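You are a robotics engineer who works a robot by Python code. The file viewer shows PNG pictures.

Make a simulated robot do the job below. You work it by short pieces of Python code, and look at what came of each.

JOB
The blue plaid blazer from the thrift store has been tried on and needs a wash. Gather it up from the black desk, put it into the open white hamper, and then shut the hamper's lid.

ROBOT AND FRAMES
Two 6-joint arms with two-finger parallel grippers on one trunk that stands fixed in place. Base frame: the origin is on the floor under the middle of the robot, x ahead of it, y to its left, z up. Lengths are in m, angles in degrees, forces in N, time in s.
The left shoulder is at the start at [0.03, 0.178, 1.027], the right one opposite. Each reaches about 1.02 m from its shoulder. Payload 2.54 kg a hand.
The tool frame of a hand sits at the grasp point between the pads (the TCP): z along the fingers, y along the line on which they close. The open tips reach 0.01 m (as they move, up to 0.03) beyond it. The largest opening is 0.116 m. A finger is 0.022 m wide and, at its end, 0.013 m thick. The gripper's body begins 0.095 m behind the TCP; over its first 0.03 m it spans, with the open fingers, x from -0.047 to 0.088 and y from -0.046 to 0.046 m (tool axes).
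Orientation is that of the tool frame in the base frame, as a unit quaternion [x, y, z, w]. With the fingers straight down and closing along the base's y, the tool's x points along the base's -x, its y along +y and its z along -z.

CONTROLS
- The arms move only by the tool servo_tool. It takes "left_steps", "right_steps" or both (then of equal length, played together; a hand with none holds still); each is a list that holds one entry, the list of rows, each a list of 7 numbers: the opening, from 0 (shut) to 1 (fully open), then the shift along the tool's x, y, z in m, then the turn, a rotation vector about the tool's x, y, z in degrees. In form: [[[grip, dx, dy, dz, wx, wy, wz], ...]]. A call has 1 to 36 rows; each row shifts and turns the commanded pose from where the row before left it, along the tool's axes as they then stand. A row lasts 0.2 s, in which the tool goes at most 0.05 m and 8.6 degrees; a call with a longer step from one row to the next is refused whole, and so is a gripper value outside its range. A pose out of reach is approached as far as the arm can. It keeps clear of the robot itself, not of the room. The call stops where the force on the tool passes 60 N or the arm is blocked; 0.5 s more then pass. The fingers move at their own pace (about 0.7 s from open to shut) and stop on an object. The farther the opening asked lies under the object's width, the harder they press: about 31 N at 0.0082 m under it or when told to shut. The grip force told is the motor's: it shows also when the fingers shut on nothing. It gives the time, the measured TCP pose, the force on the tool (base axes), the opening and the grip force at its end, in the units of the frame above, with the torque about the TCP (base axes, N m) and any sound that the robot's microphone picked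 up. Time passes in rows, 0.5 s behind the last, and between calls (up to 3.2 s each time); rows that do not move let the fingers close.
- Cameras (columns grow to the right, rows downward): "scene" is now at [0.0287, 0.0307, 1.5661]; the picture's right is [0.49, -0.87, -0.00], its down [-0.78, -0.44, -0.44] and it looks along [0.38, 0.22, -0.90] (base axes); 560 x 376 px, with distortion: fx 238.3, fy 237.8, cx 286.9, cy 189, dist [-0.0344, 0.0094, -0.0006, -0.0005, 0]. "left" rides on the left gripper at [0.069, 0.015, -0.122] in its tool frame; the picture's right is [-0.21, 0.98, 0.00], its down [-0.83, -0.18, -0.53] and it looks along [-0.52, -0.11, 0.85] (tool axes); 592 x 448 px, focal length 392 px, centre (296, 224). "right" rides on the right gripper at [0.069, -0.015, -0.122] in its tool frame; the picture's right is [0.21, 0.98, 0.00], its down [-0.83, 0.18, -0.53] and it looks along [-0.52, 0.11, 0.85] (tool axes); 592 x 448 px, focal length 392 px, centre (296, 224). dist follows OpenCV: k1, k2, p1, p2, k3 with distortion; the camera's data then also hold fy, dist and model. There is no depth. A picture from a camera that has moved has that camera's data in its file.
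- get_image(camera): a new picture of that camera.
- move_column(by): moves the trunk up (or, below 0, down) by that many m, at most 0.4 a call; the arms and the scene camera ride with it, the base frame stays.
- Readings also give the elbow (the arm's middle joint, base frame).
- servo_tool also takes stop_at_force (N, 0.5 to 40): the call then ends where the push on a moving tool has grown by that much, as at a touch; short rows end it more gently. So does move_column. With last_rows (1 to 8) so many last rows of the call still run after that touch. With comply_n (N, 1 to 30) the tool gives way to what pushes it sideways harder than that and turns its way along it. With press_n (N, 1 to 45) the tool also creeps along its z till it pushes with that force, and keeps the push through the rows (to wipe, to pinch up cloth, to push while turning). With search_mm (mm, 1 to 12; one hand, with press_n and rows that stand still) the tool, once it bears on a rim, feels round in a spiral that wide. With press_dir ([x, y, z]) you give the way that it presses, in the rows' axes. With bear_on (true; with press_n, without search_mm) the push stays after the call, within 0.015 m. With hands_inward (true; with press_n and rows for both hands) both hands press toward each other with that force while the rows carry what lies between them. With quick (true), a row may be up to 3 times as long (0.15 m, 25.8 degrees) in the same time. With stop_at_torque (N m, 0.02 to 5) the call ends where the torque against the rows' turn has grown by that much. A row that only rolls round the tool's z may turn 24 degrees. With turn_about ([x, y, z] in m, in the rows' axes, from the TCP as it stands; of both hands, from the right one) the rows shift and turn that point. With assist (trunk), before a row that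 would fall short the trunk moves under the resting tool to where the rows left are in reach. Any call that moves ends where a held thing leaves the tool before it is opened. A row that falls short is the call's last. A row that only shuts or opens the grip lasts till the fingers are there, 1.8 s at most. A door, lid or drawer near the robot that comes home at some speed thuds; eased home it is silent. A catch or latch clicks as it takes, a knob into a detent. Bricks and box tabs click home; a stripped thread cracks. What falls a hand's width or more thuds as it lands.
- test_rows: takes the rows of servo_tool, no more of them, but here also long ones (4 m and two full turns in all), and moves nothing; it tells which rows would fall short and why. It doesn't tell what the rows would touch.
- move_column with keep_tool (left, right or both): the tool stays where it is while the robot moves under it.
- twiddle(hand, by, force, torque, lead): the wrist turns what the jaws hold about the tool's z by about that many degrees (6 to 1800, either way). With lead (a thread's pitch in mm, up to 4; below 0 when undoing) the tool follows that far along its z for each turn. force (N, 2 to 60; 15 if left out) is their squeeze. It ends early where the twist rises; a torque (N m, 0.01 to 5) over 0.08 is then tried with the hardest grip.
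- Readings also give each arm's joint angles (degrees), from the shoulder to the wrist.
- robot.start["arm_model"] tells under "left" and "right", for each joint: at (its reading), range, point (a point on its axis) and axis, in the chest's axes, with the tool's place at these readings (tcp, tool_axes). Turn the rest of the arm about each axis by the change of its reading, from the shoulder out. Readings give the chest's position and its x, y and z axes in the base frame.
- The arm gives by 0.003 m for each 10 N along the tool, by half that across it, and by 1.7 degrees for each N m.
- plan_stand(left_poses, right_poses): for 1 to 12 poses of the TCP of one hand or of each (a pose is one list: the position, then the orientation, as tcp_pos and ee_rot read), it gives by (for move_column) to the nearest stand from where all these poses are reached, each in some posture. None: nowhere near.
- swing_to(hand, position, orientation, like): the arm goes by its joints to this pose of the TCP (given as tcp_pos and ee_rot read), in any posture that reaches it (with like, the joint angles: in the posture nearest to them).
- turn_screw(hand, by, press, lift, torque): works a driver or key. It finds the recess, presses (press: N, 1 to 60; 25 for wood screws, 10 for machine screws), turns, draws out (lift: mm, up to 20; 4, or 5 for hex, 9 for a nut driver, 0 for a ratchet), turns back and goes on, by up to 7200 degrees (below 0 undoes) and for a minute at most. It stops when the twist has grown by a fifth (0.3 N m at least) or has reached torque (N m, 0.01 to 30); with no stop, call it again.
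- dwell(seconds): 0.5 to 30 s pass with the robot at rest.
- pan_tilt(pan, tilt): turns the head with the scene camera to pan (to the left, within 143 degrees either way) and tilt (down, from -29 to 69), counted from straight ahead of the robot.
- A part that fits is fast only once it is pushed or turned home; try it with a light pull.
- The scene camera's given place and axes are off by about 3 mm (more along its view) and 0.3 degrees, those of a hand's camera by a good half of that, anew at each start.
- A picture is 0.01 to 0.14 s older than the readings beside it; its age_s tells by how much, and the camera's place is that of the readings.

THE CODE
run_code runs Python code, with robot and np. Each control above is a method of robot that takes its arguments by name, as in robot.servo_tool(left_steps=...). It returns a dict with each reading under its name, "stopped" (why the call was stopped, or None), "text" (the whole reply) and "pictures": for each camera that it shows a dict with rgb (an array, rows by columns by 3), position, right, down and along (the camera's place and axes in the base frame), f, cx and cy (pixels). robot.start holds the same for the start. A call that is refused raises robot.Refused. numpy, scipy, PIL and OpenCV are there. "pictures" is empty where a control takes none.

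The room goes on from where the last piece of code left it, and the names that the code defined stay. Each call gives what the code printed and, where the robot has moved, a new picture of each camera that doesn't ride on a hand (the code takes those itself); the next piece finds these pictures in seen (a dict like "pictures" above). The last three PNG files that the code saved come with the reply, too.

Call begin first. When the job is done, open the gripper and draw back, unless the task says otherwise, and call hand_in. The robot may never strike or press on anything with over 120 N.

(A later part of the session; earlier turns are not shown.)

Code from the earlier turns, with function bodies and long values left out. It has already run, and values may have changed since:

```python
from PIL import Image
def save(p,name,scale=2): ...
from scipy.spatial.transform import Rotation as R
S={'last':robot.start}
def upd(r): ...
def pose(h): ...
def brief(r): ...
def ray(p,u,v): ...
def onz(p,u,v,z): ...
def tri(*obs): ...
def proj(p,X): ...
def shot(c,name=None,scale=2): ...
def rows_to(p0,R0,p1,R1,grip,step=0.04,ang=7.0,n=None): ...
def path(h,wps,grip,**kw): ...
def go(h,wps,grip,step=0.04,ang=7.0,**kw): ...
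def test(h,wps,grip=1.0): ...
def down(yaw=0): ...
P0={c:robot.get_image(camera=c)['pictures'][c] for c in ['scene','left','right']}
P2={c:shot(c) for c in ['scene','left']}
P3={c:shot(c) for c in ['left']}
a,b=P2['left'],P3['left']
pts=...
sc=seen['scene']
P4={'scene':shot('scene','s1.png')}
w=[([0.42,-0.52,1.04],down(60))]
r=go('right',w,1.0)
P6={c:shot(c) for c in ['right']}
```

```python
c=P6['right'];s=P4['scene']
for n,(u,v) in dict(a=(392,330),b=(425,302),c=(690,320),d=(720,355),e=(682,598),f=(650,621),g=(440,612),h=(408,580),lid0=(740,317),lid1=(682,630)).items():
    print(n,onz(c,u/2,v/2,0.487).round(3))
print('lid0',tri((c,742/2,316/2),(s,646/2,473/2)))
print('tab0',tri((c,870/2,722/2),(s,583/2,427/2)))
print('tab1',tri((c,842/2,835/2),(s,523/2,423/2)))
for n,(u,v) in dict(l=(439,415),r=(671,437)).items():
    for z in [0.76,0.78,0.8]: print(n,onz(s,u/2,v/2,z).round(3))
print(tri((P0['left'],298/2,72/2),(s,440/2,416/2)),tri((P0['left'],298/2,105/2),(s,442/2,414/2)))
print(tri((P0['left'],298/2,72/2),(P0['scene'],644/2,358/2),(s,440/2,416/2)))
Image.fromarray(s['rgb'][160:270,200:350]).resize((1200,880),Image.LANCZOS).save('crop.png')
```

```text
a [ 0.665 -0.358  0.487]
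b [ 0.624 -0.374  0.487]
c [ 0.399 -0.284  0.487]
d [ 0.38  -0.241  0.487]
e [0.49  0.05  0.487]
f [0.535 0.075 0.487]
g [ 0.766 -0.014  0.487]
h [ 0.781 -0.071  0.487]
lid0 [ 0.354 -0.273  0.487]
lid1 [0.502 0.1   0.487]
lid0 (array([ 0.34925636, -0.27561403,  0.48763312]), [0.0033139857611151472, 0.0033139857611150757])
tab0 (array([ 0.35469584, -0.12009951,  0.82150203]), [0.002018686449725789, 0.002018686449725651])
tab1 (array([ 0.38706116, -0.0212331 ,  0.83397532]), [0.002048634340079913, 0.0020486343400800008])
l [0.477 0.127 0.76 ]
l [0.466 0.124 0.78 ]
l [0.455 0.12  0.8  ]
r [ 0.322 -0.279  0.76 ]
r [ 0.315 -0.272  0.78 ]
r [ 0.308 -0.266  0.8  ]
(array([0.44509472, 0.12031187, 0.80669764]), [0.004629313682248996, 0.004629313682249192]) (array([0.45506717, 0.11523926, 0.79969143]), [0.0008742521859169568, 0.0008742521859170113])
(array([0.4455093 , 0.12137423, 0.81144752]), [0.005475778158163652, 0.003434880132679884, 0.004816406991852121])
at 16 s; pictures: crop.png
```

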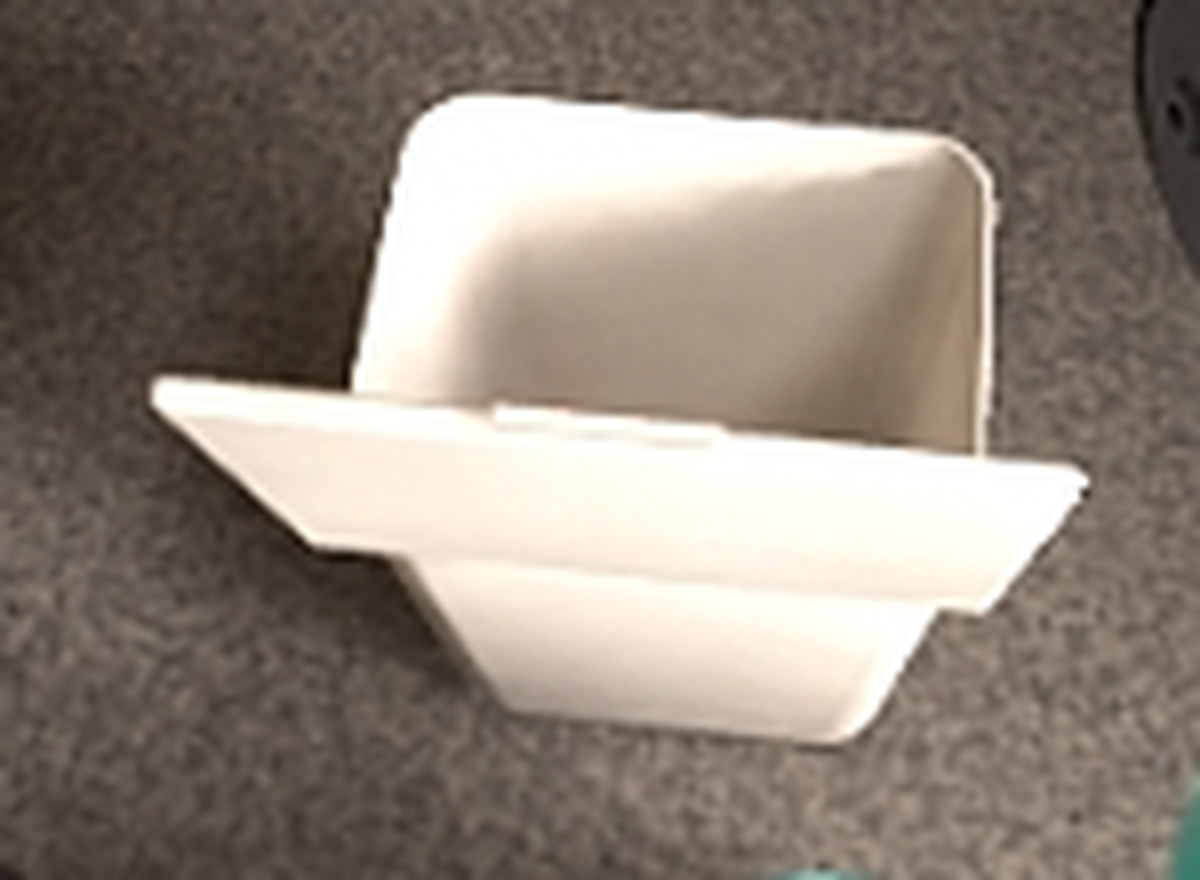

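```python
w=[([0.32,0.565,1.0],down(90)),([0.32,0.565,0.83],down(90))]
print(test('left',w+[([0.32,0.565,0.73],None),([0.32,0.565,1.3],None)]))
r=go('left',w,1.0)
brief(r)
P7={c:shot(c) for c in ['left']}
```

```text
every row is in reach
stopped : None
time : 18.3
left_tcp_pos : [0.3183, 0.565, 0.8304]
left_ee_rot : [0.708, -0.706, 0.0, 0.0]
left_force : [0.9, -0.3, -0.4]
left_wrist_torque : [0.02, 0.0, -0.01]
left_width : 0.116
left_grasp_force : 0.0
left_joint angles : [53.3, 30.1, 0.0, 141.4, 0.0, 89.8, 36.7]
left_elbow : [0.1395, 0.3186, 1.3333]
right_tcp_pos : [0.4218, -0.5195, 1.0399]
right_ee_rot : [-0.5, 0.866, -0.001, 0.002]
right_force : [-0.8, 0.2, 0.2]
right_wrist_torque : [0.0, -0.01, -0.01]
right_width : 0.1158
right_grasp_force : 0.1
right_joint angles : [41.4, 16.4, 0.0, 104.1, 0.2, 89.8, -101.5]
right_elbow : [0.1017, -0.2444, 1.3671]
chest position : [0.0019, 0.0001, 1.0265]
head pan, tilt : [15.0, 55.0]
trunk travel left (down, up) : [-0.075, 0.465]
at 18 s; pictures: scene, left.png
```

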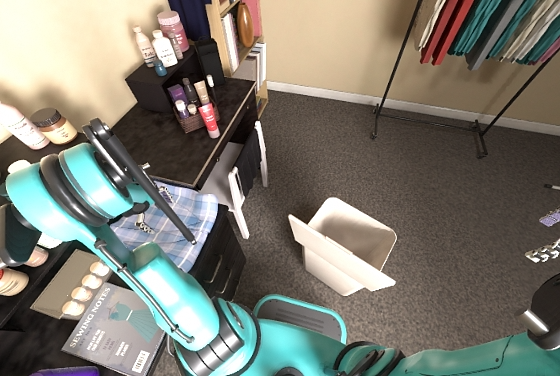

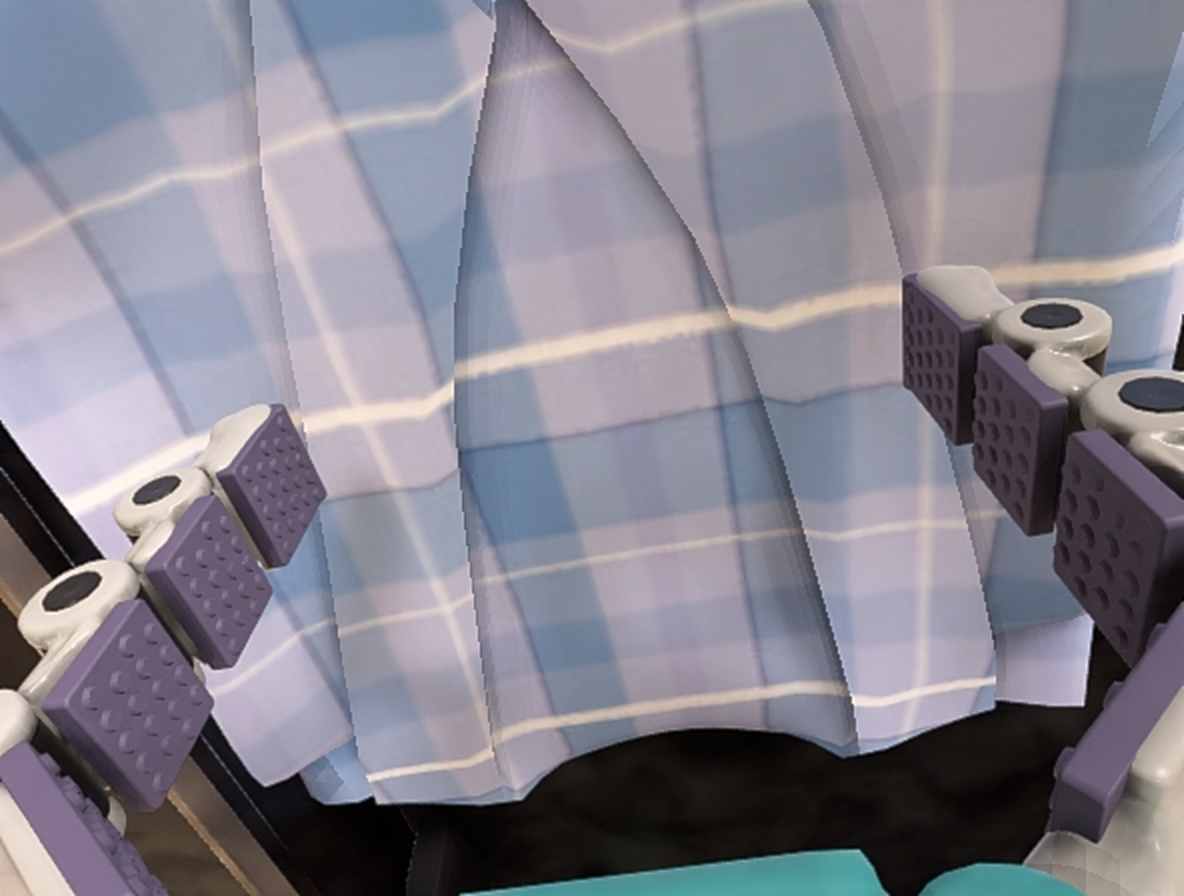

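```python
r=go('left',[([0.32,0.565,0.785],down(90))],0.9)
print(r['left_tcp_pos'],r['left_force'],r['left_width'])
r=upd(robot.servo_tool(left_steps=[[[0.9,0,0,0.004,0,0,0]]*14],stop_at_force=5))
print(r['text'])
P8={c:shot(c) for c in ['left']}
```

```text
[0.3214, 0.5635, 0.7838] [-1.0, 0.0, 0.0] 0.1036
time: 21.8
left_tcp_pos: [0.3223, 0.5653, 0.7621]
left_ee_rot: [-0.705, 0.709, 0.002, 0.0]
left_force: [0.2, -0.2, 3.7]
left_wrist_torque: [-0.01, 0.02, 0.02]
left_width: 0.1042
left_grasp_force: 2.0
left_joint angles: [53.1, 40.5, 0.0, 151.9, -0.1, 89.9, 36.4]
left_elbow: [0.1684, 0.3621, 1.299]
right_tcp_pos: [0.422, -0.5195, 1.0397]
right_ee_rot: [-0.5, 0.866, -0.001, 0.002]
right_force: [0.3, -0.8, -0.5]
right_wrist_torque: [0.03, -0.02, -0.01]
right_width: 0.1158
right_grasp_force: 0.0
right_joint angles: [41.4, 16.4, 0.0, 104.1, 0.2, 89.8, -101.4]
right_elbow: [0.1017, -0.2444, 1.3671]
left joints allow a turn about the tool's z of: [200.0, -130.0]
trunk travel left (down, up): [-0.075, 0.465]
chest position: [0.0024, 0.0007, 1.026]
chest axes: [[1.0, 0.0, -0.002], [0.0, 1.0, -0.0001], [0.002, 0.0001, 1.0]]
head pan, tilt: [15.0, 55.0]
stopped in row 9 (left hand): the force on the tool changed by as much as was asked; the commanded pose now lies on the row's line, as far along as the tool got
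at 22 s; pictures: scene, left.png
```

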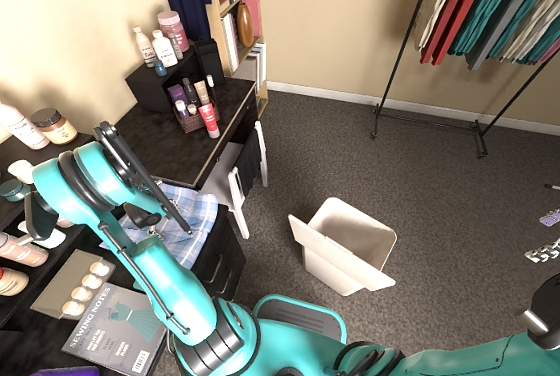

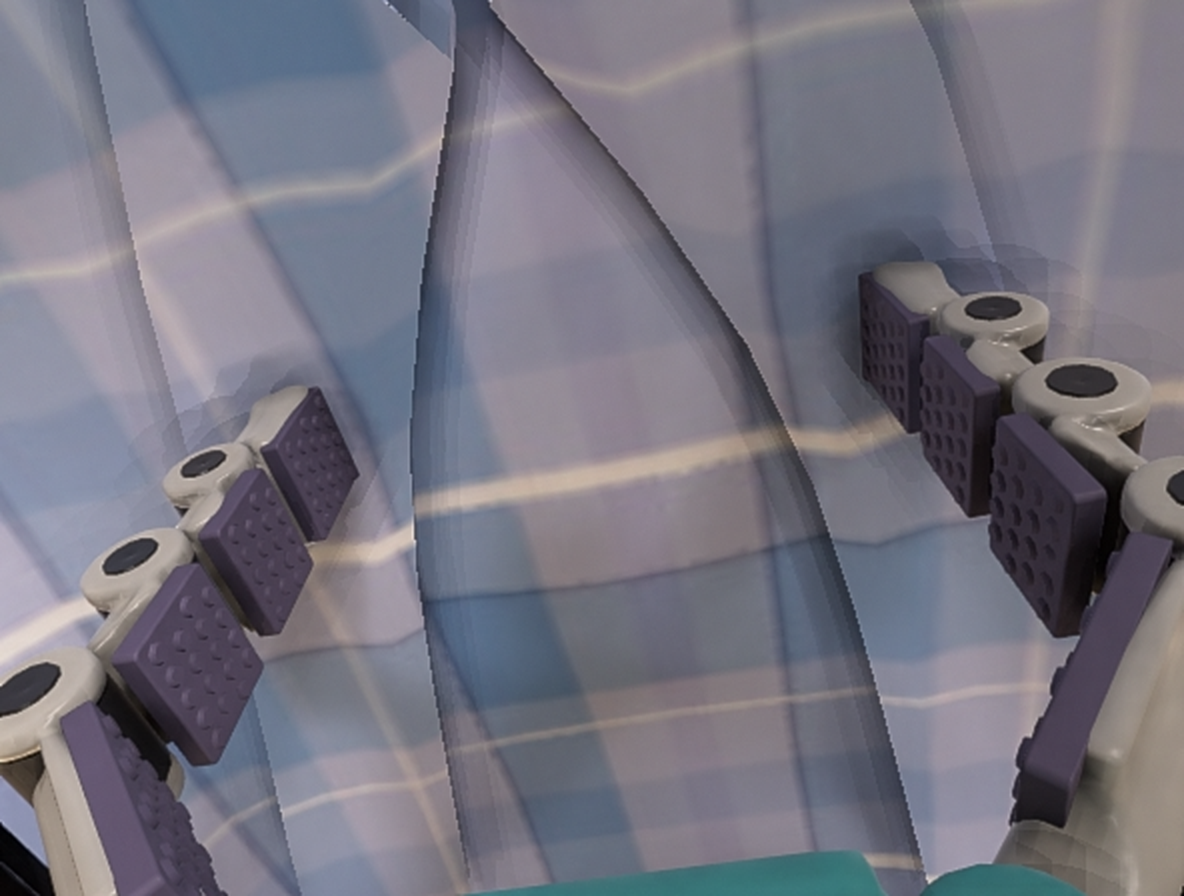

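```python
rows=[[0.9,0,0,0,0,0,0]]*3+[[float(g),0,0,0,0,0,0] for g in np.linspace(0.85,0,16)]+[[0,0,0,0,0,0,0]]*3
r=upd(robot.servo_tool(left_steps=[rows],press_n=8))
print(r['text'])
P9={c:shot(c) for c in ['left']}
```

```text
time: 27.7
left_tcp_pos: [0.3217, 0.5647, 0.7755]
left_ee_rot: [-0.705, 0.71, -0.001, 0.001]
left_force: [2.7, -1.2, 8.8]
left_mean force: [1.17, -0.17, 11.56]
left_wrist_torque: [0.07, -0.1, -0.02]
left_width: 0.0109
left_grasp_force: 29.9
left_joint angles: [53.2, 38.4, 0.0, 150.0, 0.3, 89.9, 36.5]
left_elbow: [0.1604, 0.3538, 1.3045]
right_tcp_pos: [0.4205, -0.5197, 1.0397]
right_ee_rot: [-0.5, 0.866, -0.001, 0.002]
right_force: [-0.1, -0.8, 0.1]
right_mean force: [-0.05, 0.07, 0.07]
right_wrist_torque: [0.0, -0.01, 0.01]
right_width: 0.1158
right_grasp_force: 0.0
right_joint angles: [41.4, 16.4, 0.0, 104.1, 0.2, 89.8, -101.4]
right_elbow: [0.1017, -0.2444, 1.3671]
left joints allow a turn about the tool's z of: [200.0, -130.0]
trunk travel left (down, up): [-0.075, 0.465]
chest position: [0.0026, -0.0009, 1.0254]
chest axes: [[1.0, 0.0, -0.0019], [0.0, 1.0, 0.0005], [0.0019, -0.0005, 1.0]]
head pan, tilt: [15.0, 55.0]
at 28 s; pictures: scene, left.png
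```

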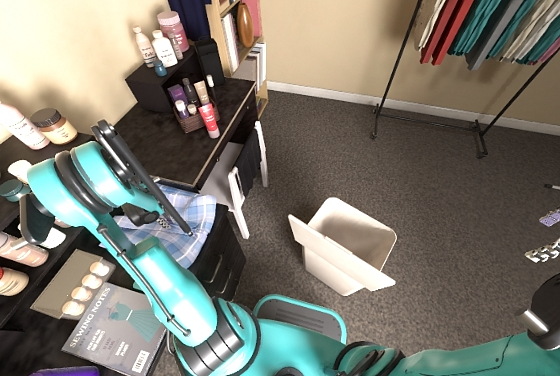

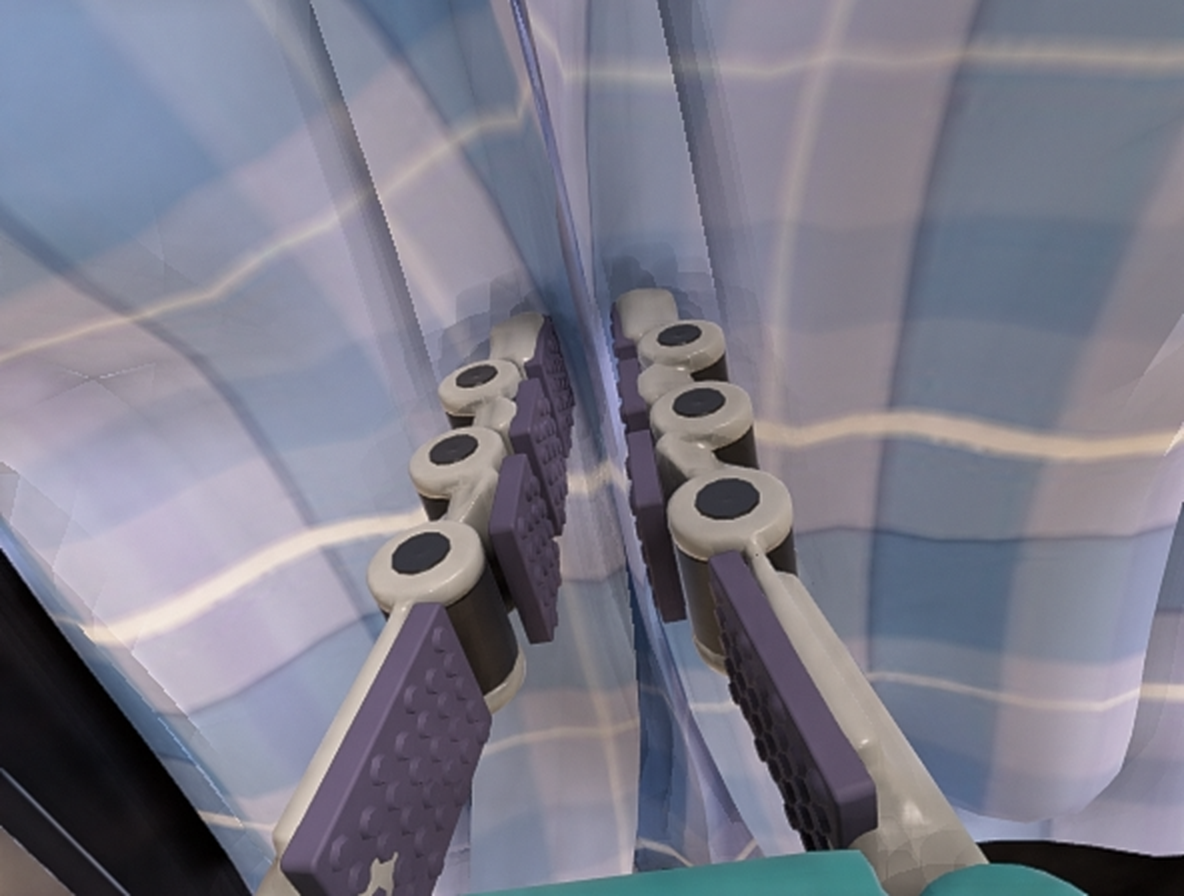

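```python
r=go('left',[([0.32,0.56,0.92],None)],0.0,step=0.012)
brief(r)
Rw=R.from_euler('z',90,degrees=True)*R.from_euler('y',-40,degrees=True)*down(0)
print(Rw.as_matrix().round(2))
w=[([0.45,-0.50,1.08],Rw)]
print(test('right',w))
```

```text
stopped : None
time : 30.9
left_tcp_pos : [0.3206, 0.5606, 0.916]
left_ee_rot : [-0.705, 0.709, 0.001, 0.001]
left_force : [-0.1, 0.3, -4.4]
left_wrist_torque : [0.12, -0.01, 0.0]
left_width : 0.0077
left_grasp_force : 18.6
left_joint angles : [52.9, 19.6, 0.0, 127.2, 0.0, 89.8, 36.9]
left_elbow : [0.1016, 0.2734, 1.359]
right_tcp_pos : [0.4196, -0.5195, 1.0399]
right_ee_rot : [-0.5, 0.866, -0.001, 0.002]
right_force : [0.3, -0.6, 0.3]
right_wrist_torque : [0.0, -0.03, 0.02]
right_width : 0.1158
right_grasp_force : 0.1
right_joint angles : [41.4, 16.4, 0.0, 104.1, 0.2, 89.8, -101.4]
right_elbow : [0.1017, -0.2444, 1.3671]
chest position : [0.0028, -0.0001, 1.025]
head pan, tilt : [15.0, 55.0]
trunk travel left (down, up) : [-0.075, 0.465]
[[-0.   -1.    0.  ]
 [-0.77  0.    0.64]
 [-0.64 -0.   -0.77]]
right hand would fall short: row 3 (row 3: joint 5 at its end (1 is at the shoulder); short by 0.002 m and 4.0 degrees; no clear posture reaches the last pose from here; it does with the tool turned by [0.0, -11.0, -10.0] degrees about the base axes; with assist the robot looks for a place from which the rows are in reach)
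at 31 s; pictures: scene
```

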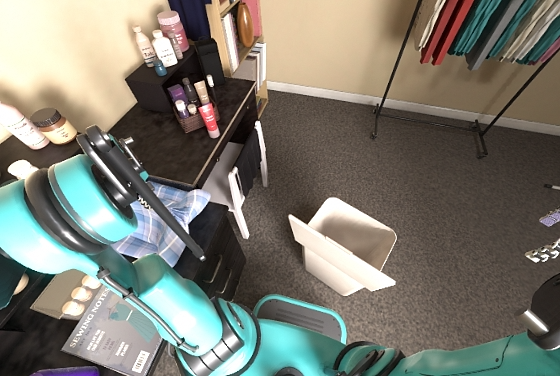

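```python
def tilt(yaw,t): return R.from_euler('z',yaw,degrees=True)*R.from_euler('y',-t,degrees=True)*down(0)
w=[([0.50,-0.45,1.08],tilt(70,38))]
t=test('right',w);print(t)
if 'every' in t:
    r=go('right',w,1.0)
def shotr(c,name=None):
    r=robot.get_image(camera=c); p=r['pictures'][c]
    Image.fromarray(p['rgb'][::-1,::-1]).resize((1184,896),Image.LANCZOS).save(name or c+'_rot.png'); return p
shotr('right');shot('left');brief(S['last'])
```

```text
every row is in reach
stopped : None
time : 34.2
left_tcp_pos : [0.3202, 0.5606, 0.9164]
left_ee_rot : [-0.706, 0.708, 0.0, 0.0]
left_force : [0.8, 0.2, -4.4]
left_wrist_torque : [0.13, -0.04, 0.04]
left_width : 0.0077
left_grasp_force : 18.8
left_joint angles : [53.0, 19.5, 0.0, 127.2, 0.1, 89.9, 36.8]
left_elbow : [0.1012, 0.2717, 1.3613]
right_tcp_pos : [0.5016, -0.4517, 1.0805]
right_ee_rot : [-0.542, 0.774, 0.188, 0.267]
right_force : [-0.2, 0.0, -0.1]
right_wrist_torque : [0.04, -0.01, -0.02]
right_width : 0.1158
right_grasp_force : 0.0
right_joint angles : [44.9, 28.3, 0.0, 101.2, 35.5, 105.0, -110.0]
right_elbow : [0.1507, -0.2951, 1.3358]
chest position : [0.003, -0.0003, 1.025]
head pan, tilt : [15.0, 55.0]
trunk travel left (down, up) : [-0.075, 0.465]
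at 34 s; pictures: scene, right_rot.png, left.png
```

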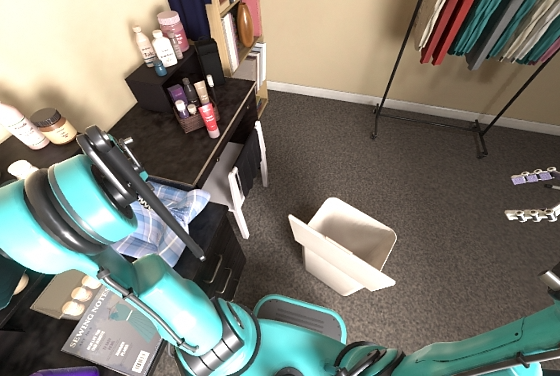

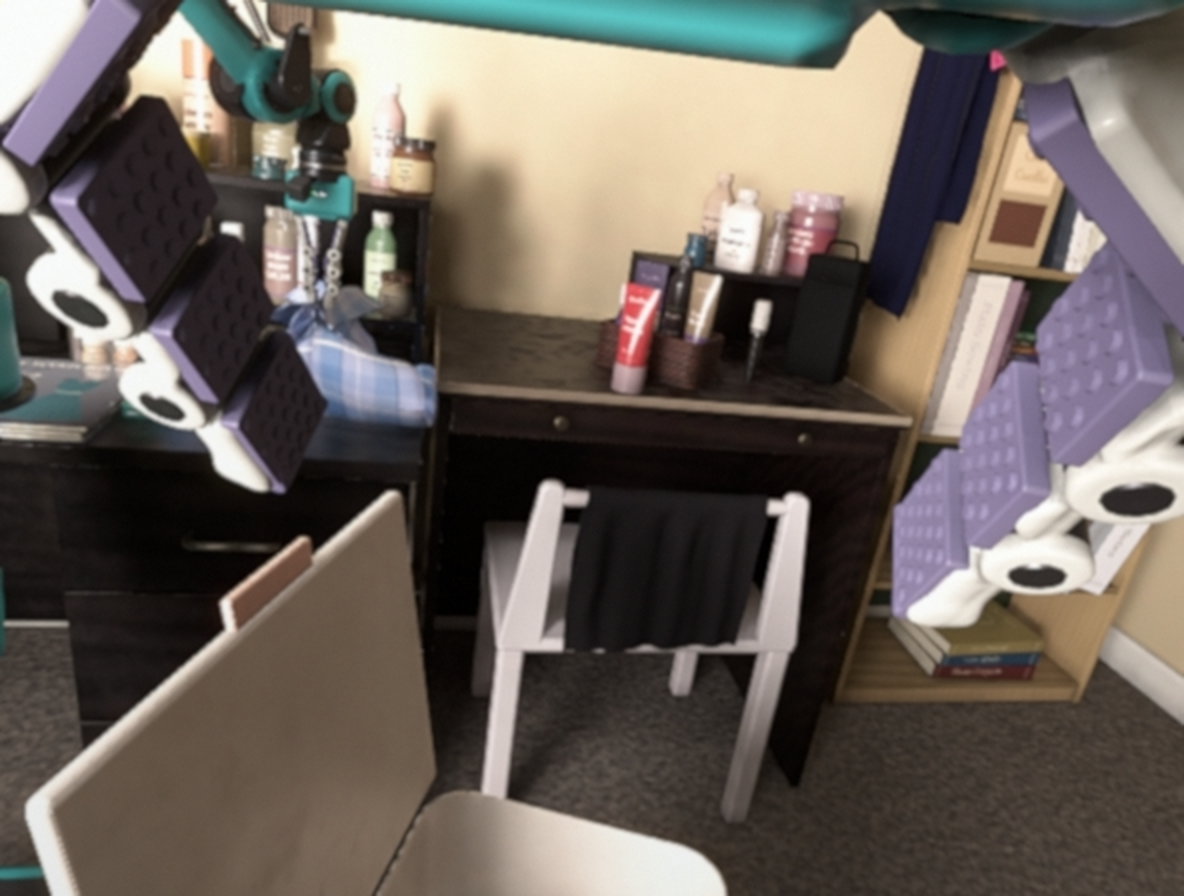

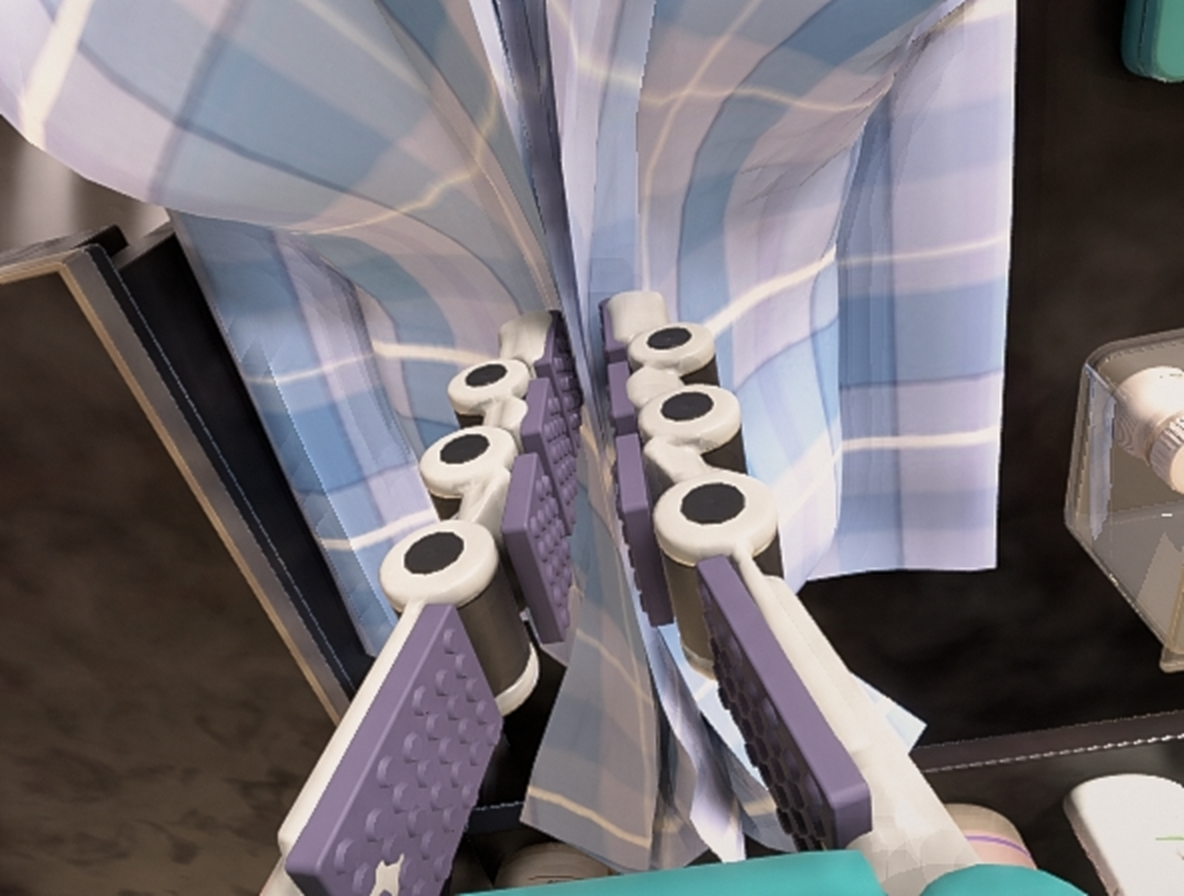

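```python
r=go('left',[([0.32,0.54,1.12],None)],0.0,step=0.012)
brief(r)
shotr('right');shot('left');
```

```text
stopped : None
time : 38.3
left_tcp_pos : [0.3203, 0.5415, 1.1198]
left_ee_rot : [-0.705, 0.709, -0.001, -0.002]
left_force : [0.5, 0.6, -5.6]
left_wrist_torque : [-0.06, -0.01, 0.02]
left_width : 0.0069
left_grasp_force : 17.6
left_joint angles : [51.7, 6.1, 0.0, 92.2, 0.2, 90.1, 38.0]
left_elbow : [0.0541, 0.2047, 1.376]
right_tcp_pos : [0.5009, -0.4504, 1.0807]
right_ee_rot : [-0.542, 0.774, 0.188, 0.267]
right_force : [-0.1, 1.1, -0.2]
right_wrist_torque : [-0.02, 0.04, -0.03]
right_width : 0.1158
right_grasp_force : 0.1
right_joint angles : [44.9, 28.2, 0.0, 101.0, 35.5, 105.0, -110.1]
right_elbow : [0.1481, -0.2931, 1.3384]
chest position : [0.0029, -0.0004, 1.025]
head pan, tilt : [15.0, 55.0]
trunk travel left (down, up) : [-0.075, 0.465]
at 39 s; pictures: scene, right_rot.png, left.png
```

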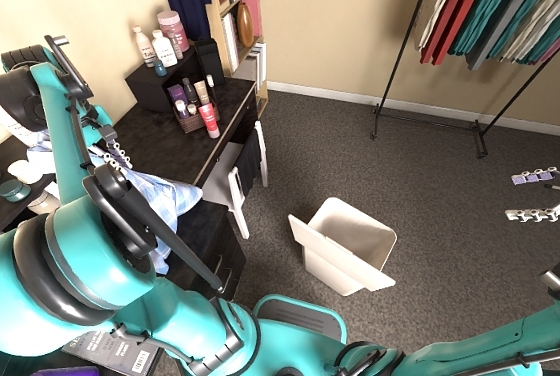

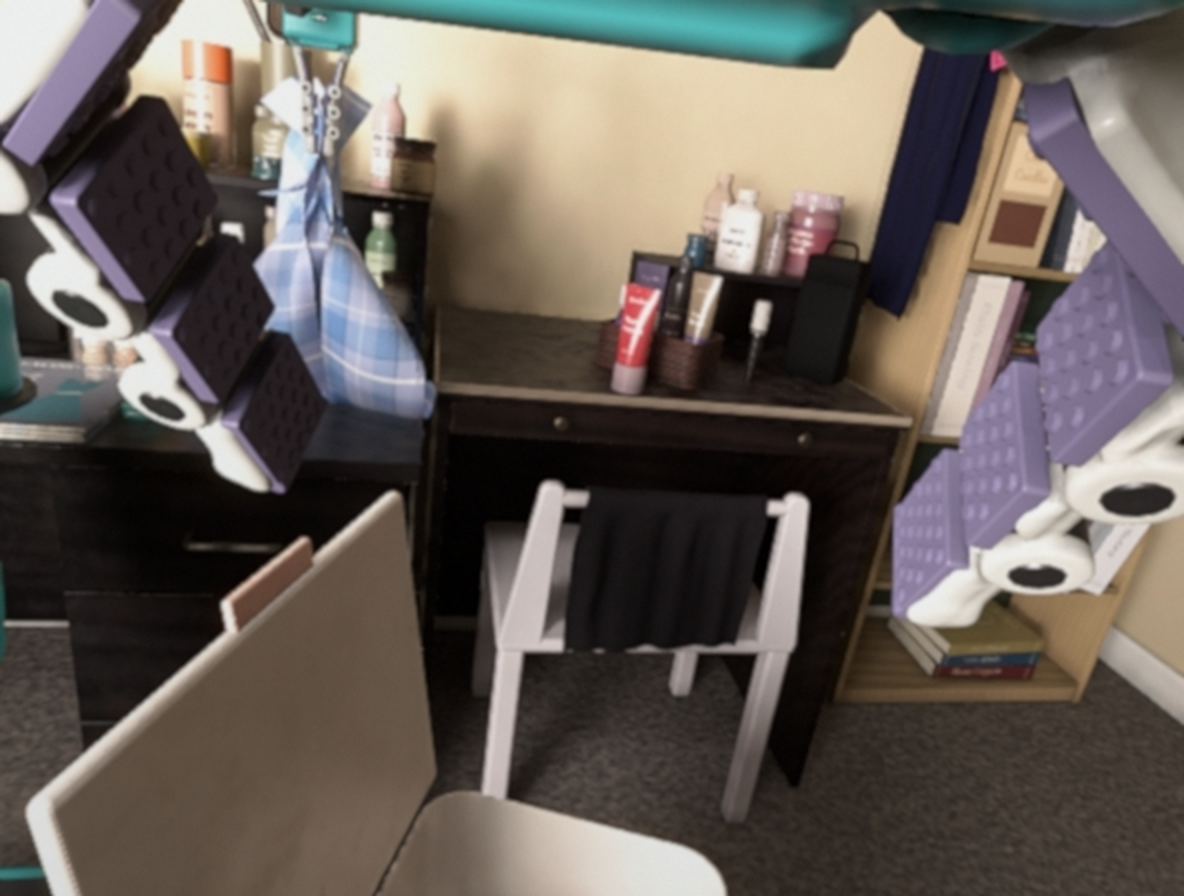

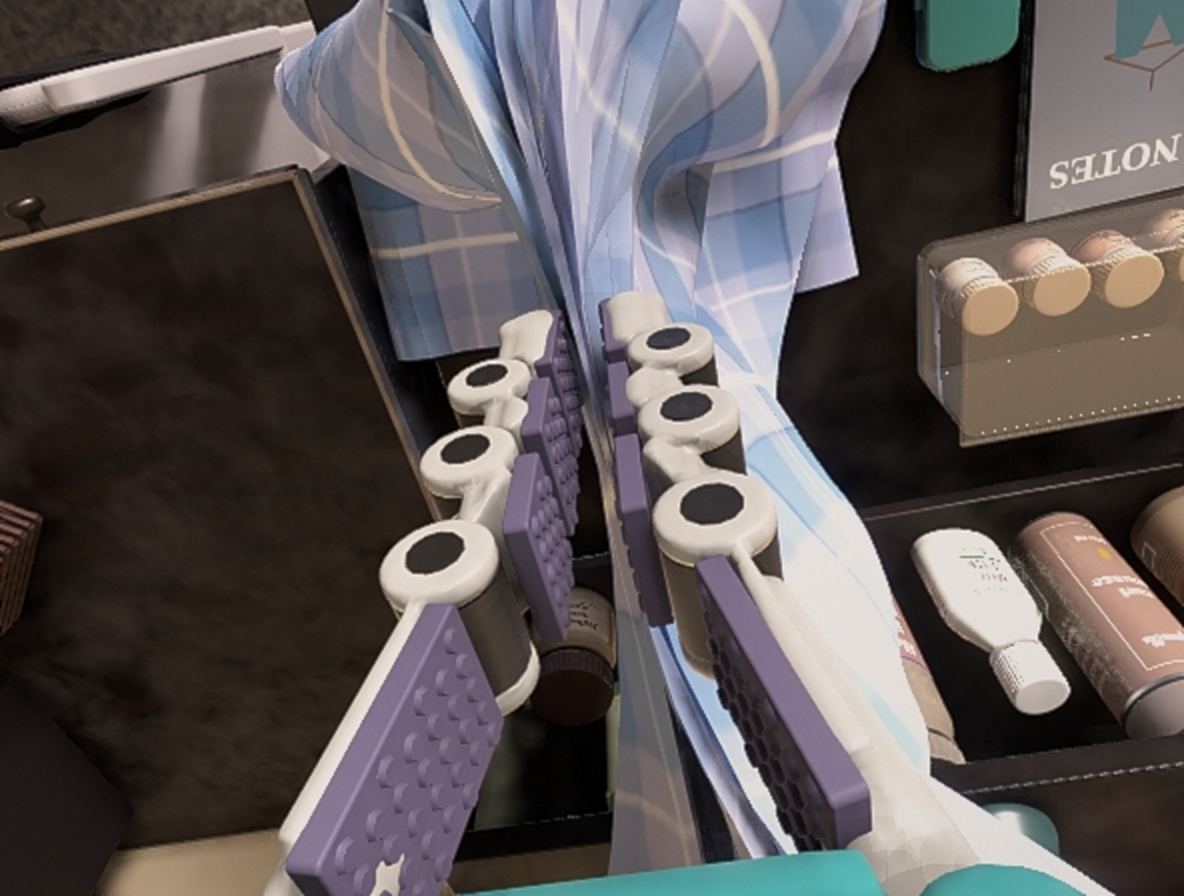

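```python
r=go('left',[([0.32,0.50,1.22],None)],0.0,step=0.012)
print(r['left_force'],r['left_width'])
r=upd(robot.move_column(by=0.12))
brief(r)
shotr('right');shot('left');
```

```text
[-0.1, 0.0, -7.3] 0.0069
stopped : None
time : 45.7
left_tcp_pos : [0.321, 0.4994, 1.3382]
left_ee_rot : [-0.705, 0.709, 0.002, -0.001]
left_force : [-0.4, 0.6, -6.6]
left_wrist_torque : [-0.09, -0.01, -0.04]
left_width : 0.0069
left_grasp_force : 17.4
left_joint angles : [48.1, 2.7, 0.0, 74.3, -0.1, 90.0, 41.6]
left_elbow : [0.0405, 0.1914, 1.4988]
right_tcp_pos : [0.5012, -0.4502, 1.2002]
right_ee_rot : [-0.542, 0.774, 0.188, 0.267]
right_force : [-0.2, 0.0, 0.8]
right_wrist_torque : [0.03, 0.0, -0.01]
right_width : 0.1158
right_grasp_force : 0.0
right_joint angles : [44.9, 28.1, 0.0, 100.6, 35.5, 105.0, -110.1]
right_elbow : [0.1482, -0.2974, 1.4573]
chest position : [0.0025, -0.0002, 1.1421]
head pan, tilt : [15.0, 55.0]
trunk travel left (down, up) : [-0.195, 0.345]
at 46 s; pictures: scene, right_rot.png, left.png
```

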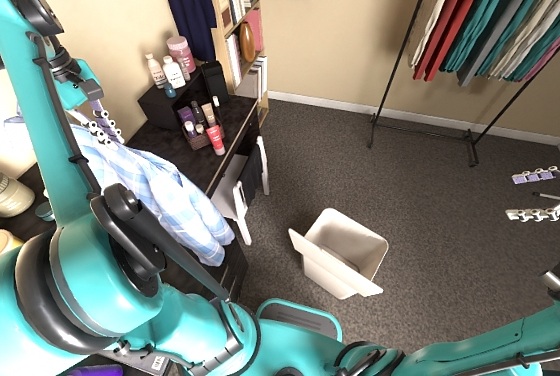

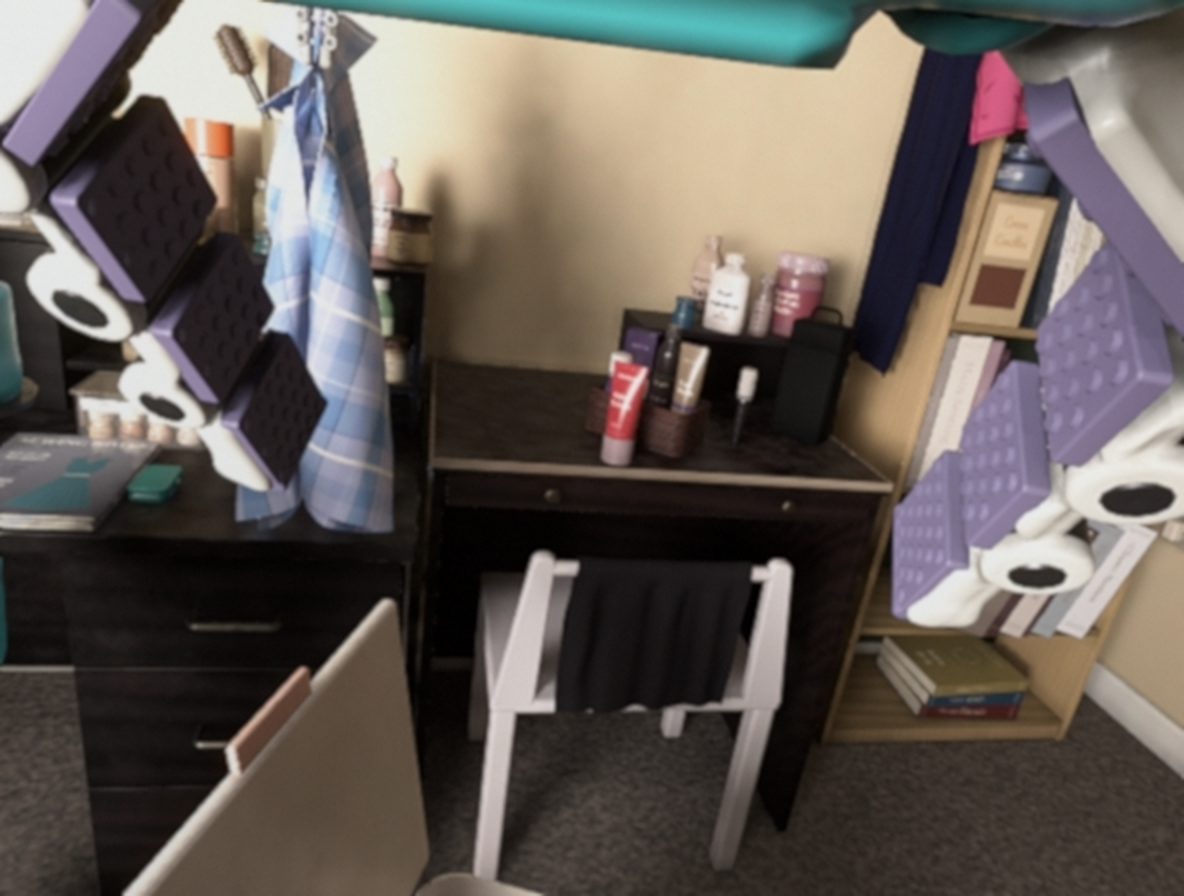

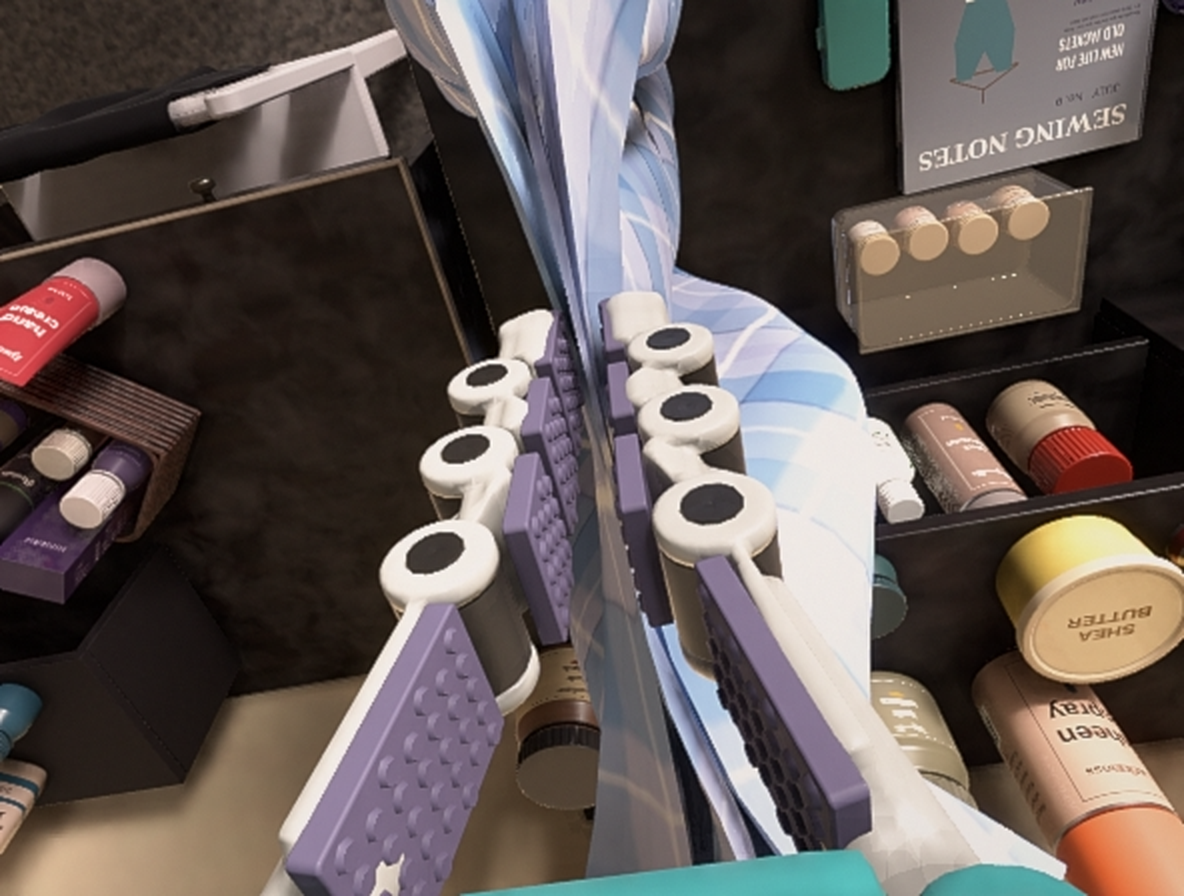

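```python
r=upd(robot.move_column(by=0.17))
brief(r)
U=np.array([0.368,0.930,0]);N=np.array([0.930,-0.368,0]);C=np.array([0.58,-0.147,0])
w=[([0.50,-0.60,1.20],tilt(70,30))]
t=test('right',w);print(t)
if 'every' in t: r=go('right',w,1.0)
w=[([0.55,0.22,1.50],down(80)),([0.60,-0.12,1.50],down(68))]
print(test('left',w,0))
r=go('left',w[:1],0.0,step=0.02,ang=4)
brief(r)
shotr('right');shot('left');
```

```text
stopped : None
time : 52.5
left_tcp_pos : [0.3204, 0.4983, 1.5079]
left_ee_rot : [-0.705, 0.709, 0.002, -0.001]
left_force : [0.1, -0.6, -7.2]
left_wrist_torque : [-0.08, 0.01, -0.02]
left_width : 0.0069
left_grasp_force : 17.4
left_joint angles : [48.1, 2.5, 0.0, 74.6, -0.1, 90.0, 41.6]
left_elbow : [0.0397, 0.1897, 1.6661]
right_tcp_pos : [0.5015, -0.451, 1.371]
right_ee_rot : [-0.542, 0.774, 0.188, 0.267]
right_force : [0.0, -0.6, -0.8]
right_wrist_torque : [0.02, 0.01, -0.01]
right_width : 0.1158
right_grasp_force : 0.2
right_joint angles : [44.9, 28.1, 0.0, 100.9, 35.5, 105.0, -110.0]
right_elbow : [0.1492, -0.2941, 1.6221]
chest position : [0.0028, 0.0004, 1.3143]
head pan, tilt : [15.0, 55.0]
trunk travel left (down, up) : [-0.365, 0.175]
every row is in reach
left hand would fall short: row 8 (row 8: the arm is stretched; short by 0.024 m and 1.0 degrees; the last pose is in reach with the trunk moved by 0.1 m; with assist the robot looks for a place from which the rows are in reach)
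stopped : None
time : 59.9
left_tcp_pos : [0.5483, 0.2207, 1.5003]
left_ee_rot : [-0.643, 0.766, 0.001, 0.002]
left_force : [-0.3, -0.1, -7.0]
left_wrist_torque : [-0.09, -0.01, 0.04]
left_width : 0.0069
left_grasp_force : 16.9
left_joint angles : [4.9, 16.8, 0.0, 73.2, -0.2, 89.6, 75.1]
left_elbow : [0.1304, 0.1842, 1.6534]
right_tcp_pos : [0.5013, -0.6005, 1.1989]
right_ee_rot : [-0.554, 0.792, 0.146, 0.212]
right_force : [0.3, -0.1, -0.2]
right_wrist_torque : [0.02, -0.01, -0.01]
right_width : 0.1158
right_grasp_force : 0.0
right_joint angles : [51.6, 51.9, 0.0, 111.2, 26.1, 104.9, -118.3]
right_elbow : [0.201, -0.3949, 1.5349]
chest position : [0.0044, -0.0014, 1.3135]
head pan, tilt : [15.0, 55.0]
trunk travel left (down, up) : [-0.365, 0.175]
at 61 s; pictures: scene, right_rot.png, left.png
```

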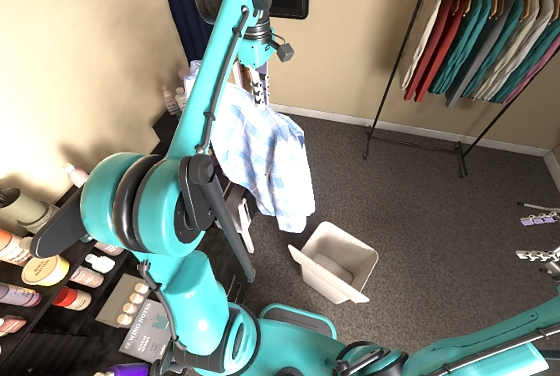

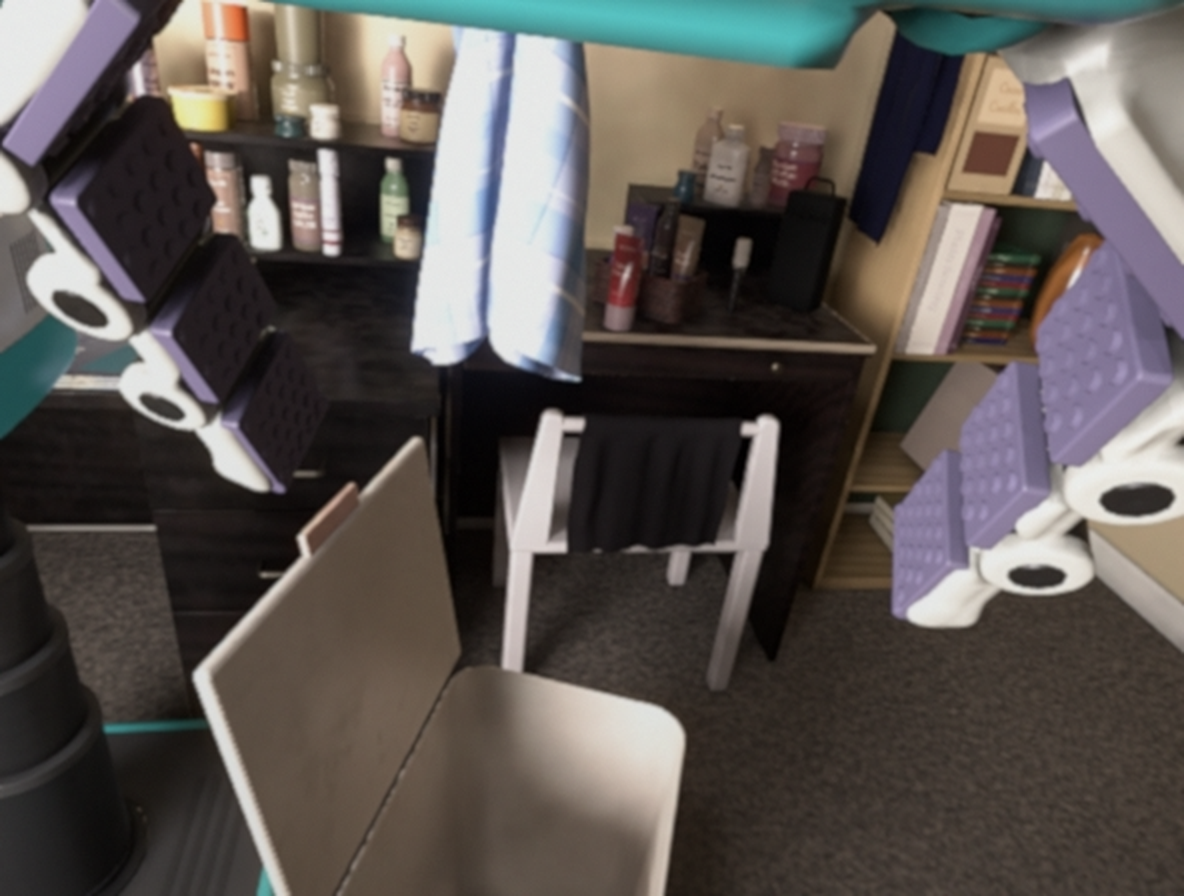

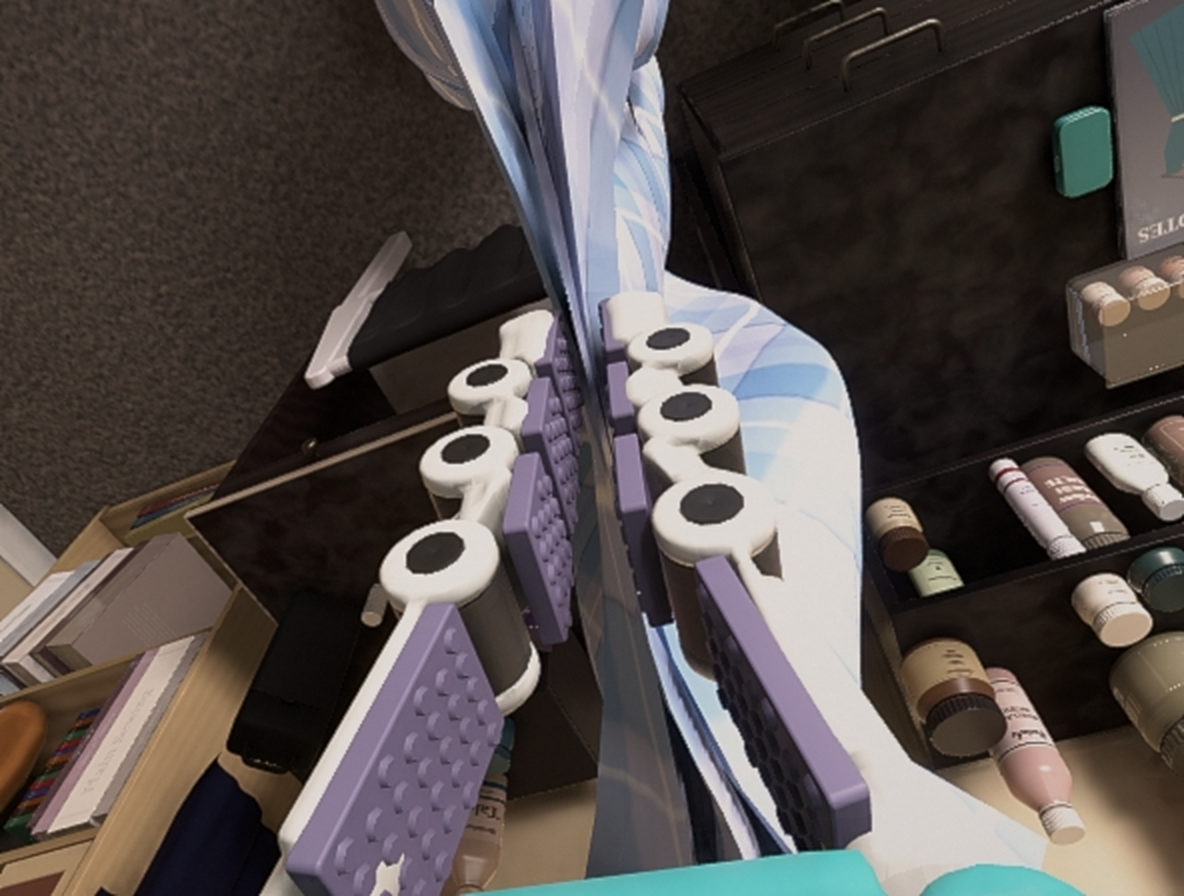

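```python
sc=shot('scene');rc=robot.get_image(camera='right')['pictures']['right']
def rr(u,v): return (592-u/2-0.5,448-v/2-0.5)
print(tri((sc,303,232),(rc,*rr(415,348))))
print(tri((sc,315,211),(rc,*rr(580,380))))
w=[([0.60,0.05,1.46],down(72)),([0.58,-0.15,1.42],down(68))]
t=test('left',w,0);print(t)
if 'every' in t:
    r=go('left',w,0.0,step=0.02,ang=4)
    brief(r)
    r=upd(robot.pan_tilt(pan=-5,tilt=60))
    shotr('right');shot('scene');
```

```text
(array([0.455591  , 0.05929024, 0.95733711]), [0.0073254625152756846, 0.007325462515275595])
(array([0.60831953, 0.03381451, 0.92768455]), [0.014788406618579747, 0.014788406618579945])
every row is in reach
stopped : None
time : 69.3
left_tcp_pos : [0.5814, -0.1496, 1.4221]
left_ee_rot : [-0.559, 0.829, -0.004, -0.002]
left_force : [-0.7, -0.1, -7.0]
left_wrist_torque : [-0.07, 0.05, 0.04]
left_width : 0.0069
left_grasp_force : 17.6
left_joint angles : [-30.5, 37.5, 0.0, 76.8, 0.5, 89.5, 98.6]
left_elbow : [0.2172, 0.0688, 1.598]
right_tcp_pos : [0.5013, -0.6002, 1.1991]
right_ee_rot : [-0.556, 0.79, 0.147, 0.212]
right_force : [0.7, -0.1, 0.4]
right_wrist_torque : [0.02, -0.02, -0.02]
right_width : 0.1158
right_grasp_force : 0.1
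right_joint angles : [51.5, 51.5, 0.0, 111.3, 26.1, 104.8, -118.2]
right_elbow : [0.2011, -0.3956, 1.5374]
chest position : [0.0056, -0.0025, 1.3131]
head pan, tilt : [15.0, 55.0]
trunk travel left (down, up) : [-0.365, 0.175]
at 71 s; pictures: scene, right_rot.png, scene.png
```

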